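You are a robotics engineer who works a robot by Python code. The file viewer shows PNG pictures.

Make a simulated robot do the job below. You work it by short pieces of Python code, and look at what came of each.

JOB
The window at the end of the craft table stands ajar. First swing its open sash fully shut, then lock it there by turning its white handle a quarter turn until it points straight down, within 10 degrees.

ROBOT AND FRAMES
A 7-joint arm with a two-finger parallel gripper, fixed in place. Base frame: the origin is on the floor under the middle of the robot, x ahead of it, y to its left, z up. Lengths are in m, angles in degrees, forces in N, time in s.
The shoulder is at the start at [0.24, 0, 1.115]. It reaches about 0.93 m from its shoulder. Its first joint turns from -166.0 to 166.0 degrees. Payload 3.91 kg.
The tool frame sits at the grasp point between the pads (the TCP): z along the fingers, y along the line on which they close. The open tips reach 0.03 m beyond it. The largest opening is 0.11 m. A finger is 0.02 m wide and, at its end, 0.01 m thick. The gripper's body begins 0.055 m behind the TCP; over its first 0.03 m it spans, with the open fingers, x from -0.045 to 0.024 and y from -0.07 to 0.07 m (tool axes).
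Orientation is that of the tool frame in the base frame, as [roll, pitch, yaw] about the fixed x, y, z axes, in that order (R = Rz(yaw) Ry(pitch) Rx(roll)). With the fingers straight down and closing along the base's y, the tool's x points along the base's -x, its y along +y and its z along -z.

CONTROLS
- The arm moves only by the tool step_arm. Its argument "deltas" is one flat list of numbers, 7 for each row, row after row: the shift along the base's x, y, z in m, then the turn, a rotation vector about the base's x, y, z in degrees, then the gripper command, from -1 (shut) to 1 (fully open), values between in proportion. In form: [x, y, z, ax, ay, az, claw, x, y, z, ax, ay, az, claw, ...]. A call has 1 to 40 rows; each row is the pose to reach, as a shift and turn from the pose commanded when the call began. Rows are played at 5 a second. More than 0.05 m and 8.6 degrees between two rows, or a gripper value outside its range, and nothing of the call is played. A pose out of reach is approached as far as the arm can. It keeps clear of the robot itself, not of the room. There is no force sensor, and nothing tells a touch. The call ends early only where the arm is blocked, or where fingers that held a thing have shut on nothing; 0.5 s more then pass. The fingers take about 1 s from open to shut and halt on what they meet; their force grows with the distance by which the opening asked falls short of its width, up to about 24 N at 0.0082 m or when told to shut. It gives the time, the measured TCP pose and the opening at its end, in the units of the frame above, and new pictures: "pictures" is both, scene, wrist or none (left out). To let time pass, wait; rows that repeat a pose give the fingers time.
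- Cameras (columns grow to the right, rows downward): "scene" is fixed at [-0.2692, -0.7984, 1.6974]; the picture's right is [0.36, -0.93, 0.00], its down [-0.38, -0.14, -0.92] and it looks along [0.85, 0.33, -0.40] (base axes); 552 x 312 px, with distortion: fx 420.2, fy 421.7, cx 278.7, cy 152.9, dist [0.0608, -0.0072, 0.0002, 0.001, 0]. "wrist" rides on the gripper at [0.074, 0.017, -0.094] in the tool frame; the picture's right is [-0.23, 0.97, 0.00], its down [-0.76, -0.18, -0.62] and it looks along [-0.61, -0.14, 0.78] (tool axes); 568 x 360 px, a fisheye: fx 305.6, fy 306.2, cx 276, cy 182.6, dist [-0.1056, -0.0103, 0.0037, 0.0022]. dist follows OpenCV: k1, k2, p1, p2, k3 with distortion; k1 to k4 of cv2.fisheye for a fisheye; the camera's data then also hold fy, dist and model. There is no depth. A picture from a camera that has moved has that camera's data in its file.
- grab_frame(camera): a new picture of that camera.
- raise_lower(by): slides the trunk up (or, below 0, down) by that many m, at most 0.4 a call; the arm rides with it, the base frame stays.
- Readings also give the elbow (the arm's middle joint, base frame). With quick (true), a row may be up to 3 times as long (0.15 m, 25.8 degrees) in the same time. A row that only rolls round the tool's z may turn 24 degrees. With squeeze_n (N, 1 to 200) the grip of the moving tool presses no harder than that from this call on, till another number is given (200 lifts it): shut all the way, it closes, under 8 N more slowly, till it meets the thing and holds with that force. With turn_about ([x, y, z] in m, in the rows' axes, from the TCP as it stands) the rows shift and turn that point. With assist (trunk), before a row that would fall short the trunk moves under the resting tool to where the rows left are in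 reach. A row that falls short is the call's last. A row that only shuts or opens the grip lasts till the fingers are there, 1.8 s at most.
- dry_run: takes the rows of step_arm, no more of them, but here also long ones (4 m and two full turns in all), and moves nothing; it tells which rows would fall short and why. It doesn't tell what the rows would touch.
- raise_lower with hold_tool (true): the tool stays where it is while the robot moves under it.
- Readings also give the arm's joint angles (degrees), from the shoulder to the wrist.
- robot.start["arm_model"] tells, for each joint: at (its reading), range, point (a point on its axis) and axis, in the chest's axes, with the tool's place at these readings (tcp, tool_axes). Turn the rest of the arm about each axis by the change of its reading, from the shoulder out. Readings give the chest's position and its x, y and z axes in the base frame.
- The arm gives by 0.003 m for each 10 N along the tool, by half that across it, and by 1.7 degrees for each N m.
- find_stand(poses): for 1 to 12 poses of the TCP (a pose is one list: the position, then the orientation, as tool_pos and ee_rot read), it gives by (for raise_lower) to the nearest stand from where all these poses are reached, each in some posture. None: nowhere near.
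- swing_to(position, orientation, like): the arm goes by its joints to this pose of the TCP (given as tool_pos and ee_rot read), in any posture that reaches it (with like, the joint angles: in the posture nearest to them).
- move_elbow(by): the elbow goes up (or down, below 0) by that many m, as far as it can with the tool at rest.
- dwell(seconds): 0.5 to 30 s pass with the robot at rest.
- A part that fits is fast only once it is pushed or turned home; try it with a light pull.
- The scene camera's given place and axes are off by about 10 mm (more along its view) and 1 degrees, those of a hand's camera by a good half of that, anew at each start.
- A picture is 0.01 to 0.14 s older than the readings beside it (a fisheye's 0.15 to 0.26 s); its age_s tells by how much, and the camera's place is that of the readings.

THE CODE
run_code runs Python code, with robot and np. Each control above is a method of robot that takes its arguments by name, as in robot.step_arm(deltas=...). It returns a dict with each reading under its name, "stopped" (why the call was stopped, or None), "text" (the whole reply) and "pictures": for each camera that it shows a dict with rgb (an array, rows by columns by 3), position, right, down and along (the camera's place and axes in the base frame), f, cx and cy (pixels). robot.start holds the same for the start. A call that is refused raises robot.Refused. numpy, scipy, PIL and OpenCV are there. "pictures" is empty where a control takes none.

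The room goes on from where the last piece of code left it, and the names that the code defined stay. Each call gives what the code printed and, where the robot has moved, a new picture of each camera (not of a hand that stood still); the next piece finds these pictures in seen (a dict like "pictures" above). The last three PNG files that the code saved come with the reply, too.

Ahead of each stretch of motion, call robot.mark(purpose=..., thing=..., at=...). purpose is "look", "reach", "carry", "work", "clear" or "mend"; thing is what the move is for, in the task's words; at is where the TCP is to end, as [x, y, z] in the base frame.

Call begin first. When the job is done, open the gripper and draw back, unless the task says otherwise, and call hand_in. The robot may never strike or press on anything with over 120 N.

Request:
begin()

```text
The code runs in /workdir/runs/start0.
clock: 0.0
tool_pos: [0.4577, -0.3222, 1.0638]
ee_rot: [179.9, 0.0, 179.9]
grip_width: 0.1099
joint angles: [112.0, 86.7, -62.6, 120.5, 101.7, -115.2, 10.3]
elbow: [0.135, -0.3438, 1.1087]
trunk travel left (down, up): [-0.63, 0.052]
chest position: [0.1415, 0.0007, 1.1143]
chest axes: [[1.0, 0.0, 0.0], [0.0, 1.0, 0.0], [0.0, 0.0, 1.0]]
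at 0 s; pictures: scene, wrist
```

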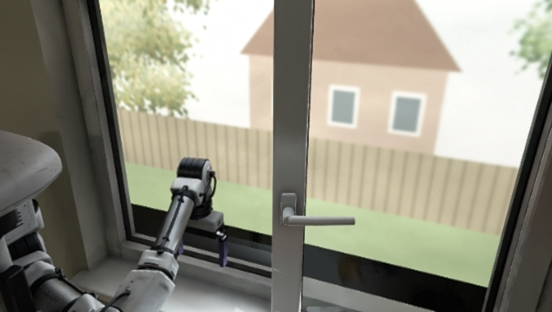

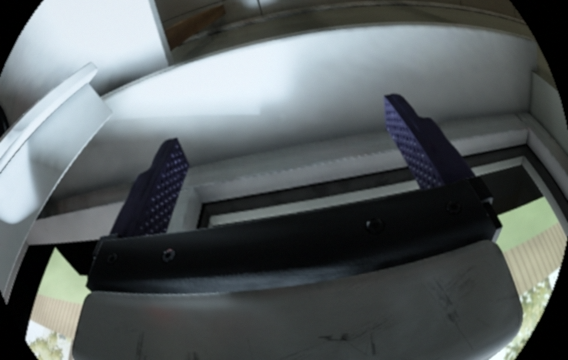

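```python
from PIL import Image
import cv2
s=robot.start
for k,v in s.items():
    if k!='pictures': print(k,v)
for c,p in s['pictures'].items():
    print(c,{k:v for k,v in p.items() if k!='rgb'})
    im=Image.fromarray(p['rgb']); im.resize((im.width*3,im.height*3),Image.BICUBIC).save(f'{c}0.png')
```

```text
stopped None
text clock: 0.0
tool_pos: [0.4577, -0.3222, 1.0638]
ee_rot: [179.9, 0.0, 179.9]
grip_width: 0.1099
joint angles: [112.0, 86.7, -62.6, 120.5, 101.7, -115.2, 10.3]
elbow: [0.135, -0.3438, 1.1087]
trunk travel left (down, up): [-0.63, 0.052]
chest position: [0.1415, 0.0007, 1.1143]
chest axes: [[1.0, 0.0, 0.0], [0.0, 1.0, 0.0], [0.0, 0.0, 1.0]]
clock 0.0
tool_pos [0.4577, -0.3222, 1.0638]
ee_rot [179.9, 0.0, 179.9]
grip_width 0.1099
joint angles [112.0, 86.7, -62.6, 120.5, 101.7, -115.2, 10.3]
elbow [0.135, -0.3438, 1.1087]
trunk travel left (down, up) [-0.63, 0.052]
chest position [0.1415, 0.0007, 1.1143]
chest axes [[1.0, 0.0, 0.0], [0.0, 1.0, 0.0], [0.0, 0.0, 1.0]]
arm_model {'at': [112.0, 86.67, -62.62, 120.52, 101.67, -115.17, 10.3], 'range': [[-164.0, 164.0], [-66.0, 124.0], [-147.0, 147.0], [2.0, 147.0], [-164.0, 164.0], [-115.0, 115.0], [-172.0, 172.0]], 'point': [[0.1, 0.0, 0.1], [0.1, 0.0, 0.0], [0.0596, -0.1, -0.0063], [-0.0059, -0.3458, -0.0047], [0.0998, -0.3617, 0.0507], [0.3178, -0.322, 0.1547], [0.3178, -0.322, 0.0847]], 'axis': [[0.0, 0.0, -1.0], [-0.9272, 0.3746, 0.0], [-0.374, -0.9256, -0.0582], [-0.4458, 0.1244, 0.8865], [0.8905, 0.1621, 0.4251], [0.1791, -0.9838, 0.0], [-0.0002, 0.0, -1.0]], 'slides': [False, False, False, False, False, False, False], 'tcp': [0.3178, -0.322, -0.0503], 'tool_axes': [[-1.0, -0.0003, 0.0002], [-0.0003, 1.0, 0.0], [-0.0002, 0.0, -1.0]]}
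scene {'position': array([-0.2692, -0.7984,  1.6974]), 'right': array([ 0.3602, -0.9329,  0.    ]), 'down': array([-0.3754, -0.1449, -0.9155]), 'along': array([ 0.854 ,  0.3297, -0.4024]), 'f': 420.2, 'cx': 278.7, 'cy': 152.9, 'fy': 421.7, 'dist': array([ 0.0608, -0.0072,  0.0002,  0.001 ,  0.    ]), 'model': 'radial', 'age_s': 0.025}
wrist {'position': array([ 0.3844, -0.3043,  1.1597]), 'right': array([ 2.265e-01,  9.740e-01, -5.000e-04]), 'down': array([ 0.7627, -0.177 ,  0.6221]), 'along': array([ 0.6059, -0.1413, -0.7829]), 'f': 305.6, 'cx': 276.0, 'cy': 182.6, 'fy': 306.2, 'dist': array([-0.1056, -0.0103,  0.0037,  0.0022]), 'model': 'fisheye', 'age_s': 0.192}
at 0 s; pictures: scene0.png, wrist0.png
```

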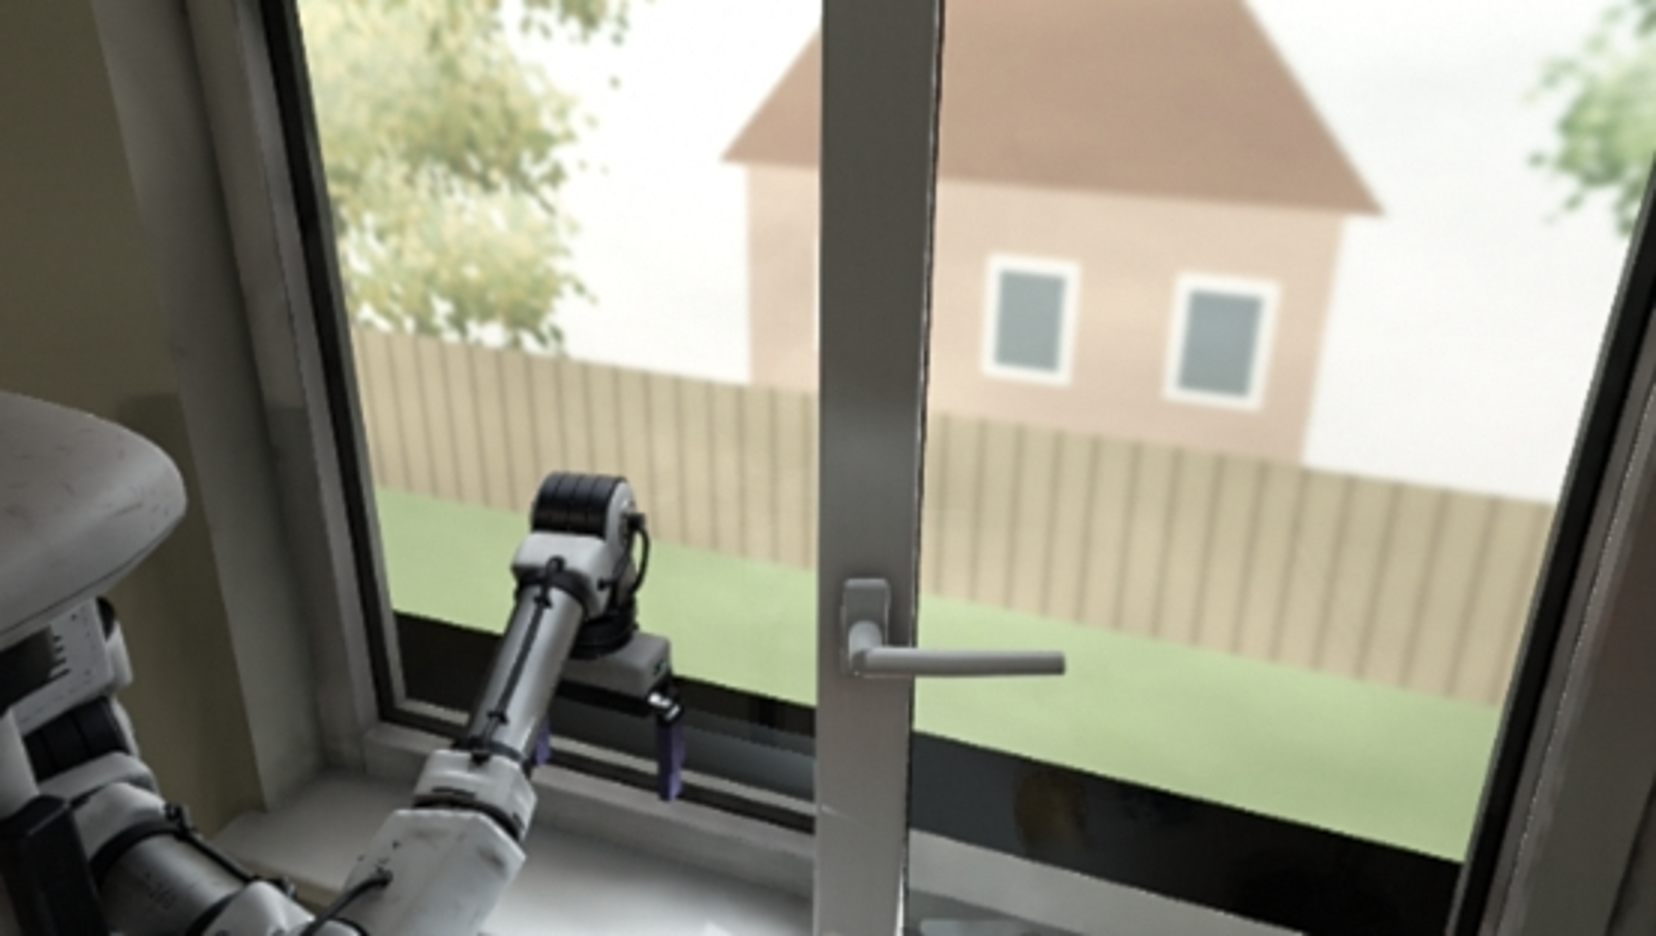

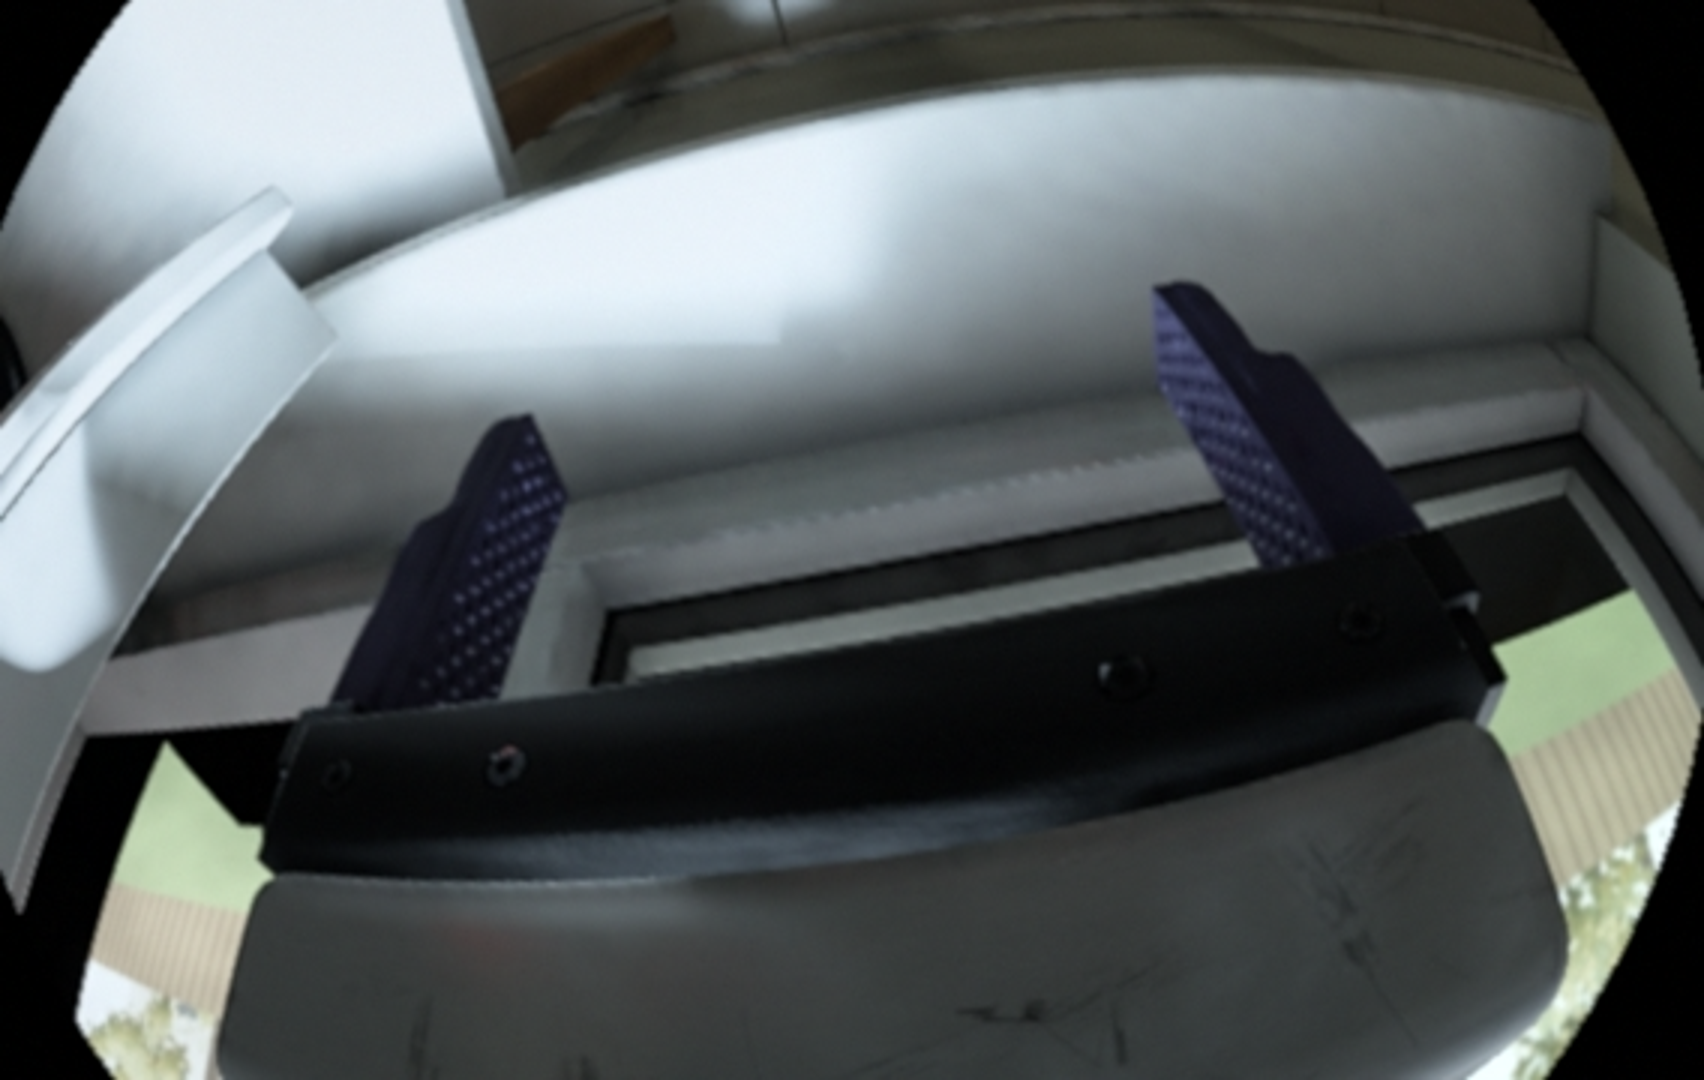

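```python
from scipy.spatial.transform import Rotation as Rot
def ray(p,u,v):
    K=np.array([[p['f'],0,p['cx']],[0,p['fy'],p['cy']],[0,0,1.]])
    pt=np.array([[[u,v]]],float)
    if p['model']=='fisheye':
        xd=(u-p['cx'])/p['f']; yd=(v-p['cy'])/p['fy']; rd=np.hypot(xd,yd); k=p['dist']
        th=np.linspace(0,1.7,3401); f=th*(1+k[0]*th**2+k[1]*th**4+k[2]*th**6+k[3]*th**8)
        t=np.interp(rd,f,th); d=np.array([np.sin(t)*xd/max(rd,1e-9),np.sin(t)*yd/max(rd,1e-9),np.cos(t)])
    else:
        x,y=cv2.undistortPoints(pt,K,np.array(p['dist']))[0,0]; d=np.array([x,y,1.])
    w=d[0]*p['right']+d[1]*p['down']+d[2]*p['along']
    return w/np.linalg.norm(w)
def proj(p,X):
    X=np.atleast_2d(np.array(X,float))-p['position']
    c=np.stack([X@p['right'],X@p['down'],X@p['along']],1); k=p['dist']
    if p['model']=='fisheye':
        r=np.hypot(c[:,0],c[:,1]); th=np.arctan2(r,c[:,2]); f=th*(1+k[0]*th**2+k[1]*th**4+k[2]*th**6+k[3]*th**8)
        x=f*c[:,0]/r; y=f*c[:,1]/r
    else:
        a=c[:,0]/c[:,2]; b=c[:,1]/c[:,2]; r2=a*a+b*b; g=1+k[0]*r2+k[1]*r2**2+k[4]*r2**3
        x=a*g+2*k[2]*a*b+k[3]*(r2+2*a*a); y=b*g+k[2]*(r2+2*b*b)+2*k[3]*a*b
    return np.stack([x*p['f']+p['cx'],y*p['fy']+p['cy']],1)
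def hit(p,u,v,ax,val):
    d=ray(p,u,v); t=(val-p['position'][ax])/d[ax]; return p['position']+t*d
def tri(*obs):
    A=np.zeros((3,3)); b=np.zeros(3)
    for p,u,v in obs:
        d=ray(p,u,v); M=np.eye(3)-np.outer(d,d); A+=M; b+=M@p['position']
    X=np.linalg.solve(A,b)
    return X,[np.round(proj(p,X)[0]-[u,v],1) for p,u,v in obs]
def avg(cam,n=6):
    fr=[]
    for i in range(n):
        r=robot.grab_frame(camera=cam); p=r['pictures'][cam]; fr.append(p['rgb'].astype(float))
    p=dict(p); p['rgb']=np.mean(fr,0); return p
from PIL import ImageDraw
def crop(p,box,name,sc=6,gamma=0.6,pts=None,grid=10):
    x0,y0,x1,y1=box
    a=(np.clip(p['rgb']/255.,0,1)**gamma*255).astype(np.uint8)
    im=Image.fromarray(a).crop(box).resize(((x1-x0)*sc,(y1-y0)*sc),Image.BICUBIC)
    d=ImageDraw.Draw(im)
    for x in range((x0//grid+1)*grid,x1,grid):
        X=(x-x0+.5)*sc; d.line([X,0,X,8],fill=(255,0,0)); d.text((X-8,9),str(x),fill=(255,0,0))
    for y in range((y0//grid+1)*grid,y1,grid):
        Y=(y-y0+.5)*sc; d.line([0,Y,8,Y],fill=(255,0,0)); d.text((10,Y-5),str(y),fill=(255,0,0))
    if pts is not None:
        for u,v in pts:
            X=(u-x0+.5)*sc;Y=(v-y0+.5)*sc; d.ellipse([X-1.5,Y-1.5,X+1.5,Y+1.5],fill=(255,0,255))
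    im.save(name)
np.set_printoptions(precision=4,suppress=True)
S0=avg('scene'); W0=avg('wrist')
crop(S0,(0,0,552,312),'a.png',3,0.55,grid=20)
crop(S0,(220,170,400,312),'b.png',8,0.6)
crop(W0,(0,0,568,360),'c.png',3,0.6,grid=20)
```

```text
at 0 s; pictures: a.png, b.png, c.png
```

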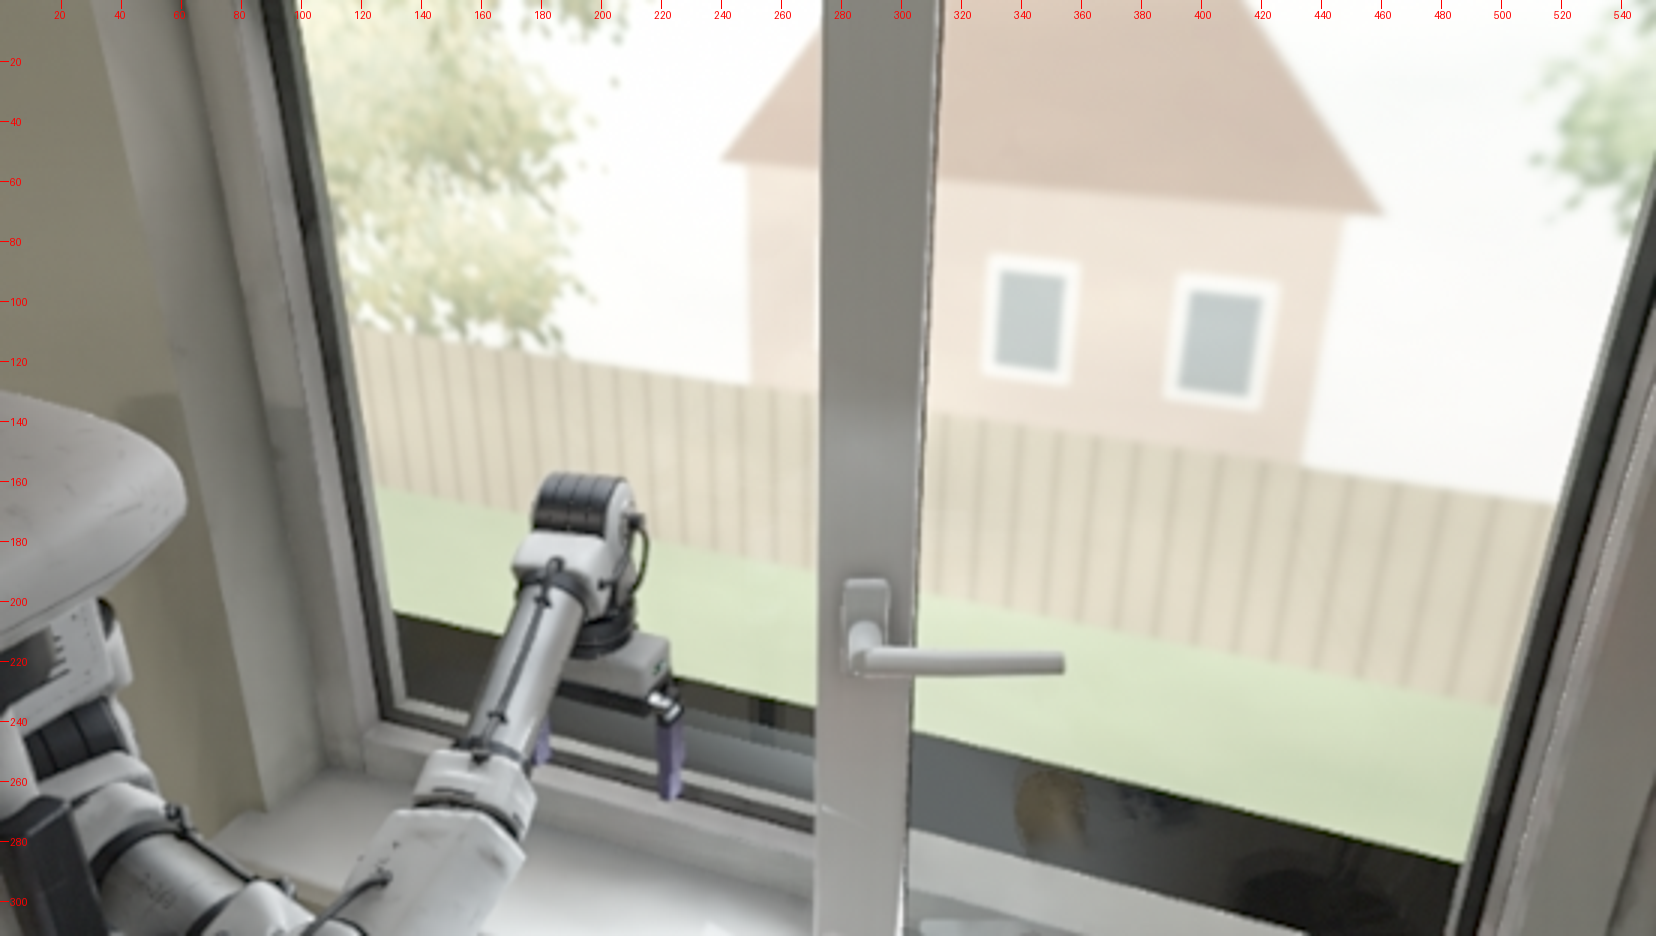

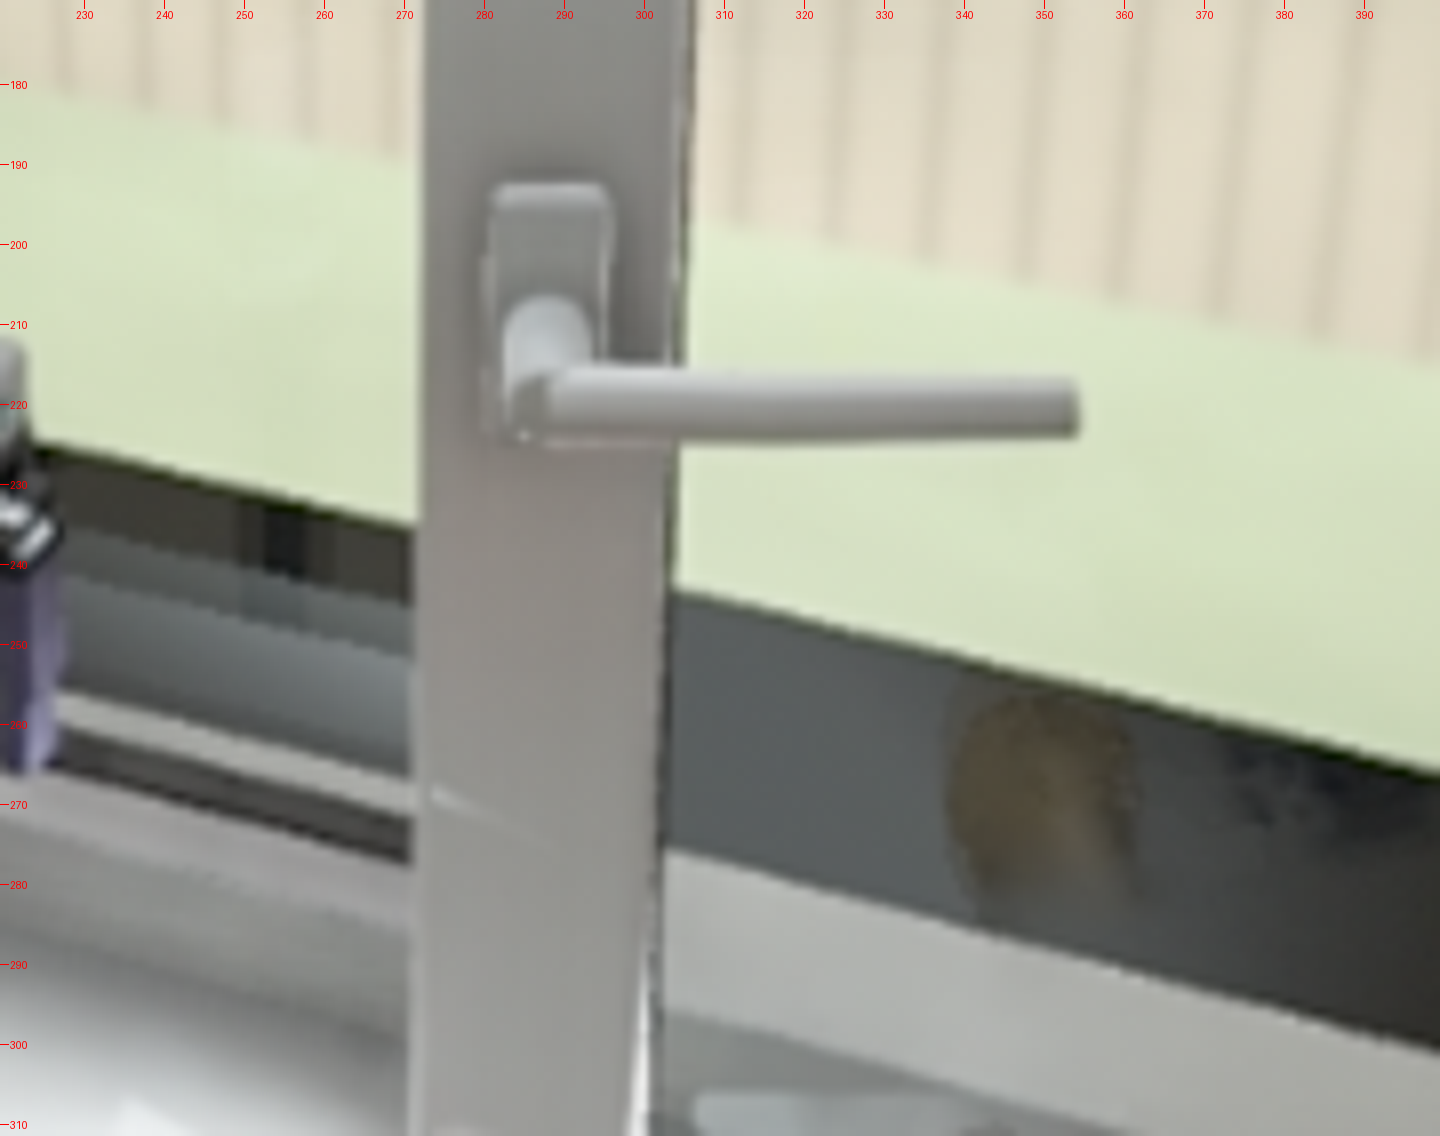

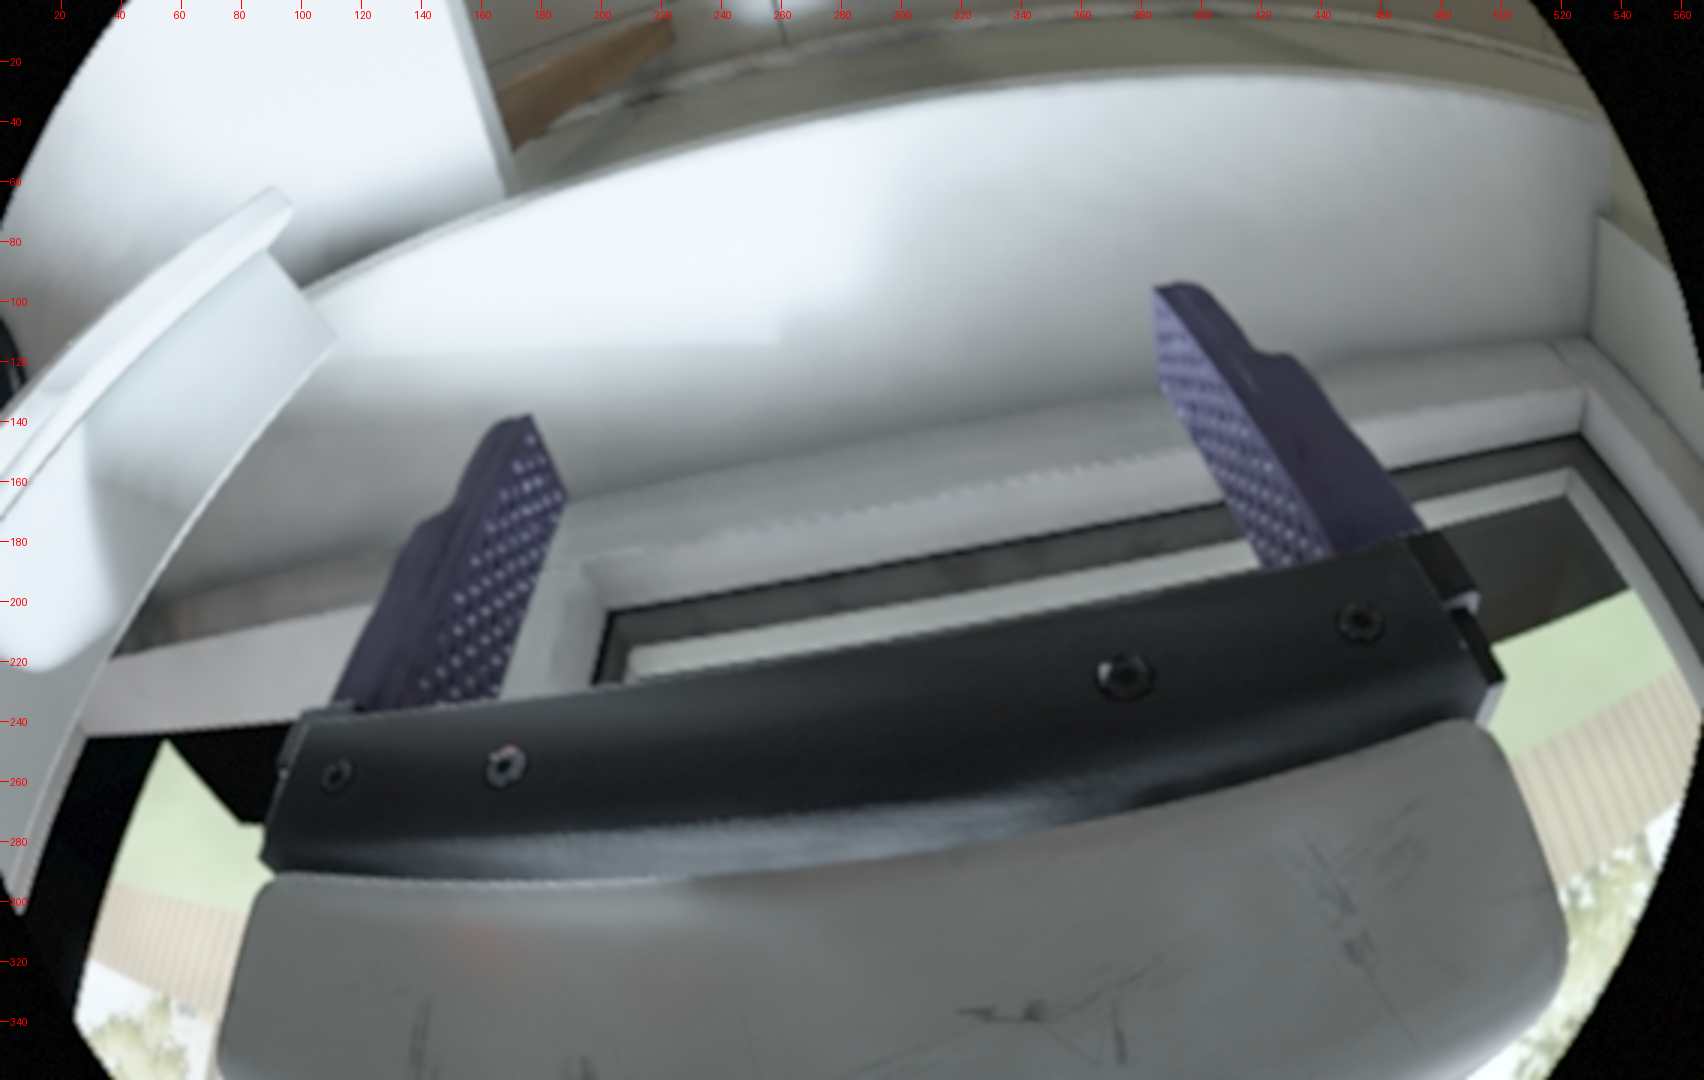

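```python
for n,a,b in [('outer',(135,232.5),(521,166)),('gasket',(127,240),(526.5,143.5)),('front',(122.5,243.5),(527.5,129)),('sillwall',(89,270),(531,70)),('sillframe',(108,255),(529,112))]:
    print(n,tri((S0,*a),(W0,*b)))
print('tips',proj(S0,[[0.4577,-0.3222-0.06,1.0338],[0.4577,-0.3222+0.06,1.0338]]))
print('tipsW',proj(W0,[[0.4477,-0.3222-0.055,1.0338],[0.4677,-0.3222-0.055,1.0338],[0.4477,-0.3222+0.055,1.0338],[0.4677,-0.3222+0.055,1.0338]]))
def az(p,u,v):
    d=ray(p,u,v); return round(np.degrees(np.arctan2(d[1],d[0])),2), round(np.degrees(np.arcsin(d[2])),2)
for n,uv in [('lip outer',(90,62)),('lip2',(97,68)),('lip in',(88,83)),('back',(112,112)),('backedge',(70,165)),('backedge',(37,218)),('backedge',(7,303)),('frontedge',(40,98)),('frontedge',(2,136)),('inner',(40,124)),('inner',(1,172))]:
    print(n,uv,az(W0,*uv))
for n,uv in [('L',(273.5,5)),('L',(270.5,305)),('R',(314.5,5)),('R',(302,305)),('neck',(287.5,210)),('hub',(287,220)),('tip',(354,220)),('hingeglass',(551,52)),('hingeglass',(482,310))]:
    print(n,uv,az(S0,*uv))
crop(S0,(432,120,552,312),'a.png',7,0.5)
crop(W0,(0,40,140,320),'b.png',5,1.5)
crop(S0,(60,200,240,312),'c.png',8,0.5)
```

```text
outer (array([0.7287, 0.1353, 0.8202]), [array([0.5, 2.8]), array([2.4, 3.7])])
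gasket (array([0.6415, 0.0902, 0.858 ]), [array([0.9, 2.9]), array([3.3, 3.8])])
front (array([0.6011, 0.0694, 0.874 ]), [array([1.5, 3.8]), array([4.9, 4.7])])
sillwall (array([0.5133, 0.1298, 0.8209]), [array([2. , 3.7]), array([5. , 3.5])])
sillframe (array([0.609 , 0.1474, 0.8057]), [array([1.3, 3. ]), array([3.6, 3.1])])
tips [[226.6385 266.3461]
 [184.0719 255.3181]]
tipsW [[166.0179 149.2312]
 [180.5018 179.1342]
 [383.2199 104.773 ]
 [385.2357 140.1519]]
lip outer (90, 62) (np.float64(-89.18), np.float64(-52.66))
lip2 (97, 68) (np.float64(-85.92), np.float64(-53.5))
lip in (88, 83) (np.float64(-83.5), np.float64(-50.7))
back (112, 112) (np.float64(-70.68), np.float64(-51.49))
backedge (70, 165) (np.float64(-70.1), np.float64(-38.65))
backedge (37, 218) (np.float64(-69.83), np.float64(-26.16))
backedge (7, 303) (np.float64(-68.7), np.float64(-6.73))
frontedge (40, 98) (np.float64(-89.42), np.float64(-40.54))
frontedge (2, 136) (np.float64(-89.22), np.float64(-29.51))
inner (40, 124) (np.float64(-83.85), np.float64(-38.32))
inner (1, 172) (np.float64(-83.5), np.float64(-25.63))
L (273.5, 5) (np.float64(21.78), np.float64(-4.53))
L (270.5, 305) (np.float64(22.56), np.float64(-43.41))
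R (314.5, 5) (np.float64(16.54), np.float64(-4.52))
R (302, 305) (np.float64(17.04), np.float64(-43.34))
neck (287.5, 210) (np.float64(19.72), np.float64(-31.42))
hub (287, 220) (np.float64(19.79), np.float64(-32.75))
tip (354, 220) (np.float64(9.28), np.float64(-32.18))
hingeglass (551, 52) (np.float64(-10.88), np.float64(-9.03))
hingeglass (482, 310) (np.float64(-10.5), np.float64(-39.2))
at 0 s; pictures: a.png, b.png, c.png
```

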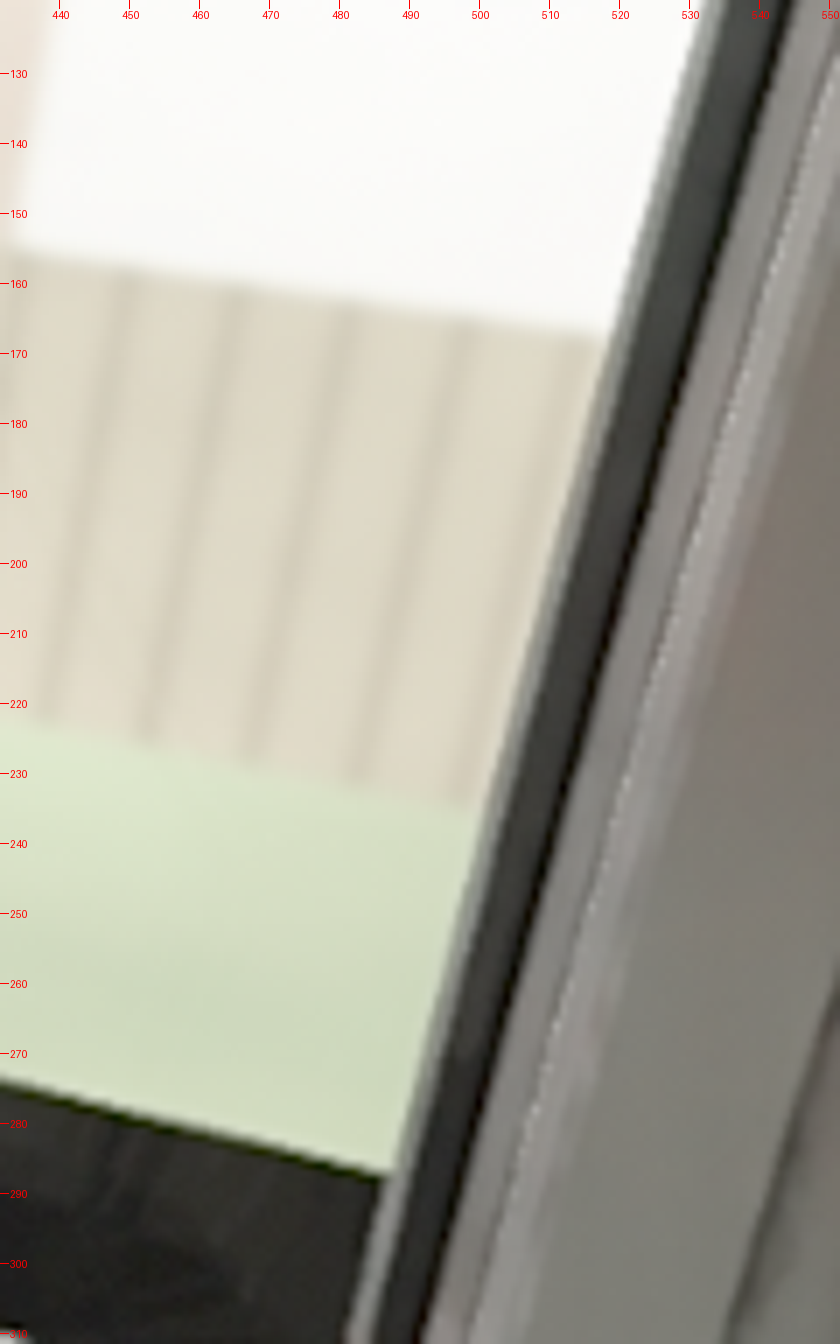

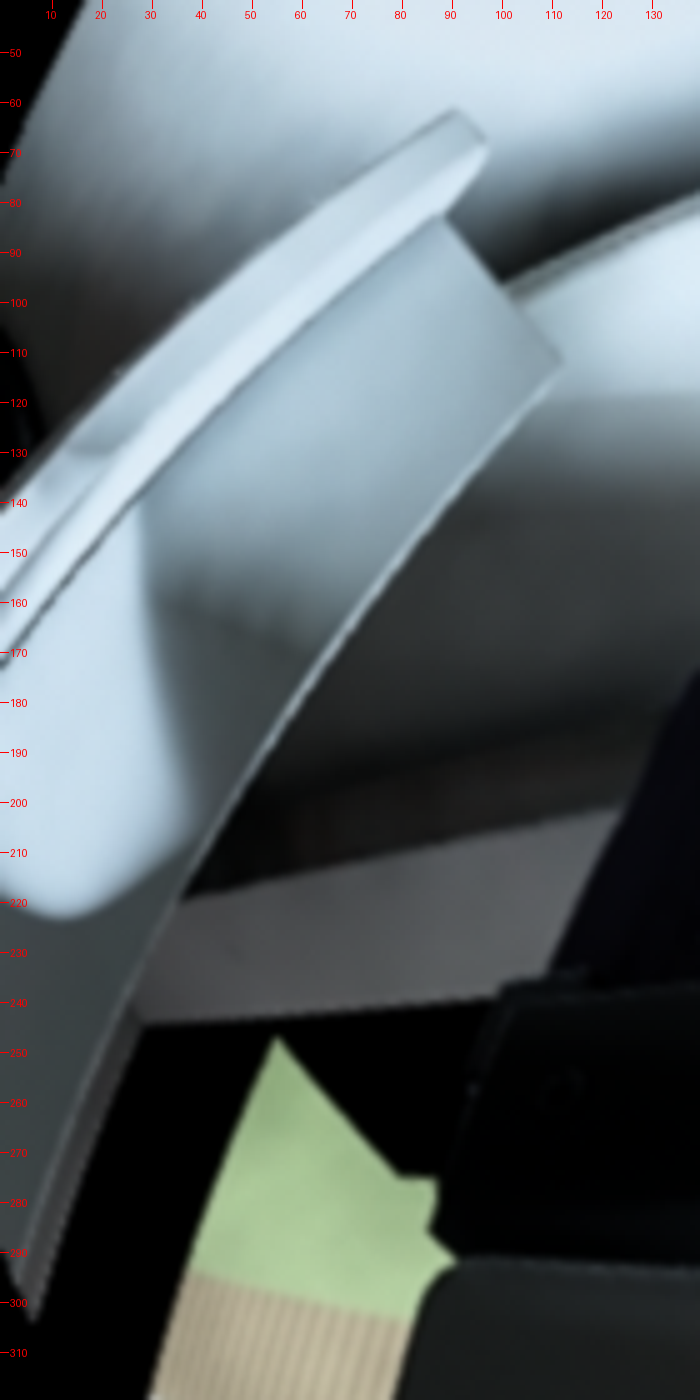

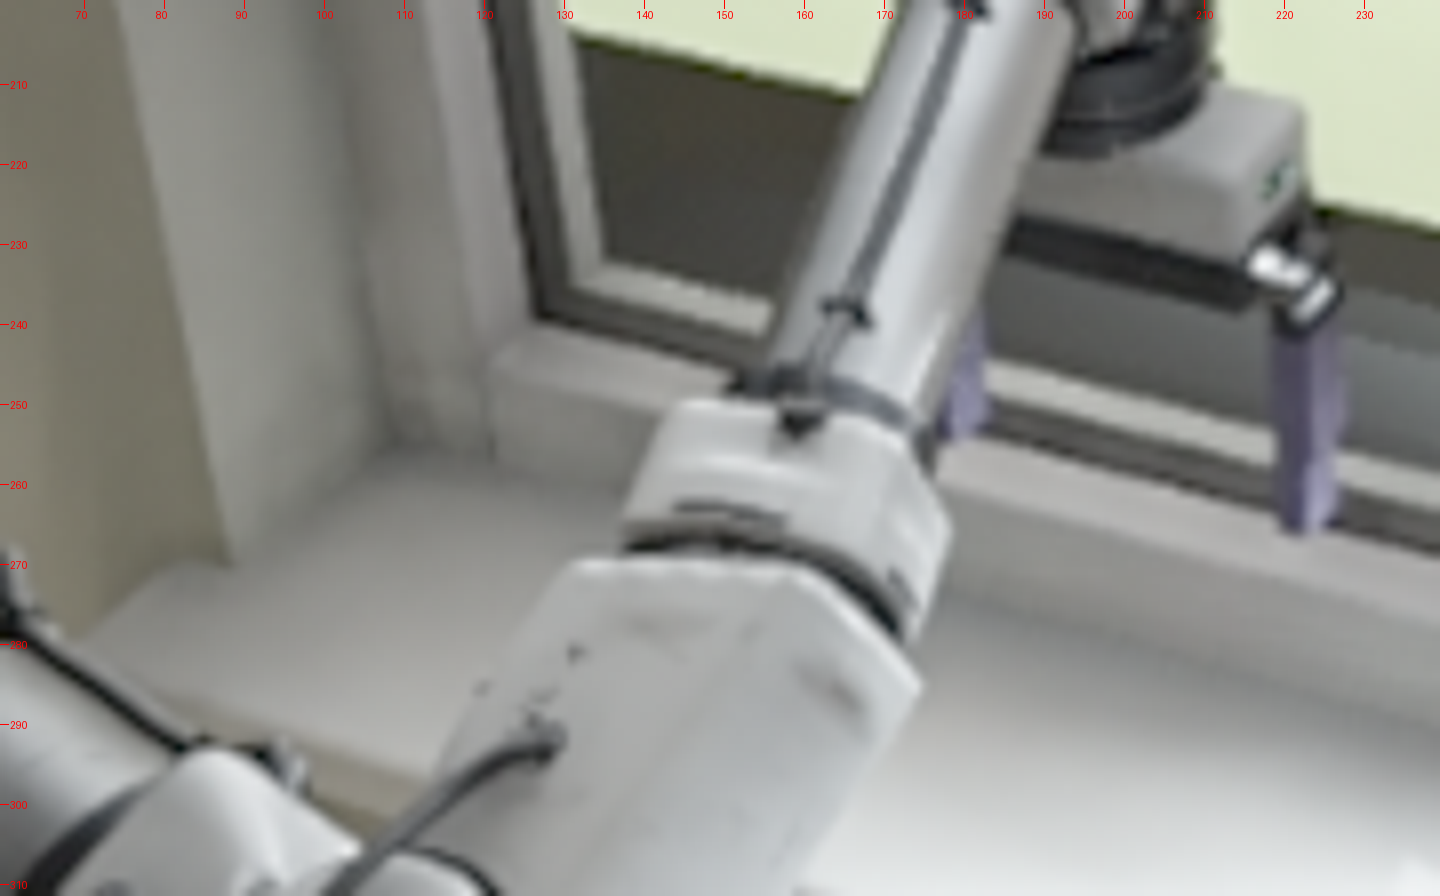

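```python
from scipy.optimize import least_squares
from scipy.spatial.transform import Slerp
AM=robot.start['arm_model']
def fk(q,chest=np.array([0.1415,0.0007,1.1143])):
    R=np.eye(3); t=np.zeros(3); pts=[]
    for i in range(7):
        a=np.array(AM['axis'][i]); a/=np.linalg.norm(a); p=np.array(AM['point'][i])
        pts.append(R@p+t+chest)
        Ri=Rot.from_rotvec(a*np.radians(q[i]-AM['at'][i])).as_matrix()
        t=t+R@(p-Ri@p); R=R@Ri
    return R@np.array(AM['tcp'])+t+chest, R@np.array(AM['tool_axes']).T, np.array(pts)
def Rtool(yaw,roll,pitch=0):
    # roll 0: fingers along +x, camera below ; roll -90: camera on the right
    B=np.array([[0,0,-1],[0,1,0],[1,0,0]],float).T
    return Rot.from_euler('z',yaw,degrees=True)*Rot.from_euler('y',pitch,degrees=True)*Rot.from_euler('x',roll,degrees=True)*Rot.from_matrix(B)
def eul(R): return R.as_euler('xyz',degrees=True)
cur_p=np.array(s['tool_pos']); cur_R=Rot.from_euler('xyz',s['ee_rot'],degrees=True)
def rows(poses,p0=None,R0=None):
    p0=cur_p if p0 is None else p0; R0=cur_R if R0 is None else R0
    out=[]
    for p,R,g in poses:
        out+=list(np.array(p)-p0)+list((R*R0.inv()).as_rotvec(degrees=True))+[g]
    return [float(x) for x in out]
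for roll in (-90,90):
  for yaw in (0,10,20):
    R1=Rtool(yaw,roll)
    d=R1.apply([0,0,1])
    g=np.array([0.375,-0.64,1.27])
    sl=Slerp([0,1],Rot.concatenate([cur_R,R1]))
    P=[([0.33,-0.42,1.17],sl(0.5),0),(g-0.09*d,R1,0),(g,R1,0),([0.55,-0.585,1.27],Rtool(0,roll),0),([0.55,-0.565,1.225],Rtool(0,roll+45),0),([0.55,-0.52,1.205],Rtool(0,roll+90),0),([0.43,-0.52,1.205],Rtool(0,roll+90),0)]
    r=robot.dry_run(deltas=rows(P)); print(roll,yaw,r['text'])
print(r)
```

```text
-90 0 would fall short: row 1, 2, 3, 4 (row 1: the arm would meet the robot's body; short by 0.163 m and 51.0 degrees; another posture of the arm reaches the last pose; with assist the robot looks for a place from which the rows are in reach)
-90 10 would fall short: row 1, 2, 3, 4 (row 1: the arm would meet the robot's body; short by 0.164 m and 53.0 degrees; another posture of the arm reaches the last pose; with assist the robot looks for a place from which the rows are in reach)
-90 20 would fall short: row 1, 2, 3, 4 (row 1: the arm would meet the robot's body; short by 0.16 m and 55.0 degrees; another posture of the arm reaches the last pose; with assist the robot looks for a place from which the rows are in reach)
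90 0 would fall short: row 1, 2, 3 (row 1: the arm would meet the robot's body; short by 0.165 m and 52.0 degrees; another posture of the arm reaches the last pose; with assist the robot looks for a place from which the rows are in reach)
90 10 would fall short: row 1, 2, 3, 7 (row 1: the arm would meet the robot's body; short by 0.155 m and 46.0 degrees; another posture of the arm reaches the last pose; with assist the robot looks for a place from which the rows are in reach)
90 20 would fall short: row 1, 2, 3, 6 (row 1: the arm would meet the robot's body; short by 0.153 m and 43.0 degrees; another posture of the arm reaches the last pose; with assist the robot looks for a place from which the rows are in reach)
{'stopped': None, 'text': "would fall short: row 1, 2, 3, 6 (row 1: the arm would meet the robot's body; short by 0.153 m and 43.0 degrees; another posture of the arm reaches the last pose; with assist the robot looks for a place from which the rows are in reach)", 'would fall short': "row 1, 2, 3, 6 (row 1: the arm would meet the robot's body; short by 0.153 m and 43.0 degrees; another posture of the arm reaches the last pose; with assist the robot looks for a place from which the rows are in reach)", 'pictures': {}}
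at 0 s; pictures: scene, wrist
```

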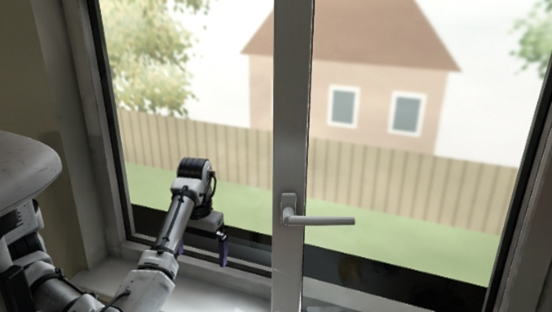

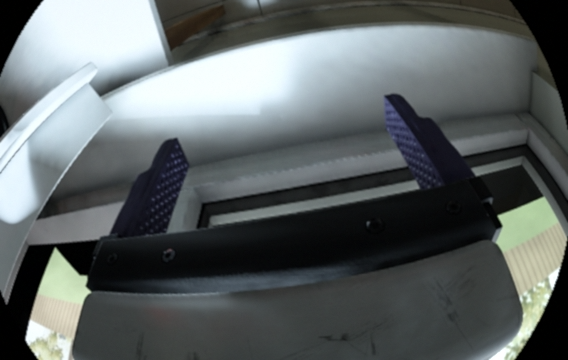

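```python
rng=np.array(AM['range']); q0=np.array(AM['at'])
def ik(p,R,qi,w=0.002,chest=np.array([0.1415,0.0007,1.1143]),qref=None,W=None):
    qref=qi if qref is None else qref
    W=np.ones(7) if W is None else np.array(W)
    def f(q):
        a,b,_=fk(q,chest)
        return np.r_[(a-p)*100,Rot.from_matrix(b@R.as_matrix().T).as_rotvec()*30,w*W*(q-qref)]
    r=least_squares(f,np.clip(qi,rng[:,0]+.1,rng[:,1]-.1),bounds=(rng[:,0],rng[:,1]))
    return r.x,np.linalg.norm(r.fun[:6])
print(fk(q0)[2])
for uv in [(150,0),(168,64)]: print('table',hit(W0,*uv,2,0.74))
for uv in [(105,97),(170,67),(300,32),(400,23),(530,42)]: print('sill',hit(W0,*uv,2,0.82))
for uv in [(55,200),(130,181),(200,162),(380,131),(500,114)]: print('frame foot',hit(W0,*uv,2,0.82))
for uv in [(195,187),(300,166),(390,151),(470,137),(527.5,129)]: print('frame top front',hit(W0,*uv,2,0.87))
for uv in [(202,203),(400,169),(526.5,143.5)]: print('gasket',hit(W0,*uv,2,0.87))
for uv in [(127,240),(180,253.5),(230,267),(270,277.5)]: print('gasket S',hit(S0,*uv,2,0.87))
rs=np.random.RandomState(0)
for roll in (-90,90):
    print('roll',roll)
    for i in range(14):
        qi=q0+rs.randn(7)*[10,25,50,30,70,70,70]
        q,e=ik(np.array([0.28,-0.63,1.27]),Rtool(5,roll),qi,w=0.0005)
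        if e<0.05: print(np.round(q),fk(q)[2][3])
```

```text
[[ 0.2415  0.0007  1.2143]
 [ 0.2415  0.0007  1.1143]
 [ 0.2011 -0.0993  1.108 ]
 [ 0.1356 -0.3451  1.1096]
 [ 0.2413 -0.361   1.165 ]
 [ 0.4593 -0.3213  1.269 ]
 [ 0.4593 -0.3213  1.199 ]]
table [ 0.3397 -0.4814  0.74  ]
table [ 0.4538 -0.4856  0.74  ]
sill [ 0.4482 -0.5604  0.82  ]
sill [ 0.4453 -0.4499  0.82  ]
sill [ 0.4452 -0.2912  0.82  ]
sill [ 0.4464 -0.1685  0.82  ]
sill [0.4538 0.1101 0.82  ]
frame foot [ 0.5891 -0.8176  0.82  ]
frame foot [ 0.592  -0.5896  0.82  ]
frame foot [ 0.588 -0.46   0.82 ]
frame foot [ 0.5934 -0.2112  0.82  ]
frame foot [0.5916 0.0182 0.82  ]
frame top front [ 0.5923 -0.458   0.87  ]
frame top front [ 0.5909 -0.3238  0.87  ]
frame top front [ 0.5925 -0.2131  0.87  ]
frame top front [ 0.5917 -0.0884  0.87  ]
frame top front [0.5933 0.0547 0.87  ]
gasket [ 0.6199 -0.4593  0.87  ]
gasket [ 0.6227 -0.1992  0.87  ]
gasket [0.6218 0.0601 0.87  ]
gasket S [0.6405 0.091  0.87  ]
gasket S [ 0.6403 -0.1129  0.87  ]
gasket S [ 0.6379 -0.2904  0.87  ]
gasket S [ 0.638  -0.4208  0.87  ]
roll -90
[ 116.   82.  -30.   48.  129.  -94. -147.] [ 0.0979 -0.3308  1.0975]
[ 121.   86.  -45.   48.  143.  -90. -151.] [ 0.0751 -0.3204  1.1166]
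[ 101.   80.    7.   48.   96. -108. -141.] [ 0.1658 -0.3516  1.0832]
[129. 103. -88.  48.   8.  85.  11.] [ 0.0501 -0.2943  1.1989]
[129. 103. -88.  48.   8.  85.  11.] [ 0.0501 -0.2943  1.1988]
[  95.   81.   23.   48.   81. -115. -141.] [ 0.1957 -0.3573  1.0912]
[ 108.   80.  -10.   48.  110. -102. -143.] [ 0.134  -0.3433  1.084 ]
[127.  95. -69.  48. -12.  86.  19.] [ 0.0524 -0.3042  1.16  ]
[ 110.   80.  -13.   48.  113. -100. -143.] [ 0.1278 -0.3414  1.0853]
[ 114.   81.  -23.   48.  123.  -97. -145.] [ 0.1094 -0.3352  1.0915]
[ 105.   79.   -2.   48.  104. -104. -142.] [ 0.1477 -0.3472  1.0825]
[ 123.   88.  -50.   48.  148.  -89. -153.] [ 0.0693 -0.3172  1.1237]
[  98.   80.   16.   48.   87. -112. -141.] [ 0.1831 -0.3552  1.0868]
roll 90
[ 119.   85.  -39.   48.  -43.   92. -149.] [ 0.084  -0.3248  1.1077]
[126.  94. -65.  48. 164. -86.  21.] [ 0.0546 -0.3067  1.152 ]
[126.  94. -65.  48. 164. -86.  21.] [ 0.0546 -0.3067  1.152 ]
[126.  94. -65.  48. 164. -86.  21.] [ 0.0546 -0.3067  1.152 ]
[ 127.   95.  -68.   48.  -13.   86. -161.] [ 0.053  -0.305   1.1574]
[113.  81. -21.  48. 121. -97.  35.] [ 0.1124 -0.3363  1.0901]
[126.  94. -65.  48. 164. -86.  21.] [ 0.0546 -0.3067  1.152 ]
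[126.  94. -65.  48. 164. -86.  21.] [ 0.0546 -0.3067  1.152 ]
[  95.   81.   24.   48.   80. -115.   39.] [ 0.1974 -0.3576  1.0919]
[126.  94. -65.  48. 164. -86.  21.] [ 0.0546 -0.3067  1.152 ]
[123.  88. -49.  48. 148. -89.  27.] [ 0.0698 -0.3175  1.123 ]
[126.  93. -63.  48. 161. -86.  22.] [ 0.0565 -0.3084  1.1469]
[  97.   81.   19.   48.   85. -113.   39.] [ 0.1881 -0.3561  1.0883]
[ 104.   79.    0.   48.  102. -106.   39.] [ 0.1531 -0.3485  1.0823]
at 0 s; pictures: none, as the robot has not moved
```

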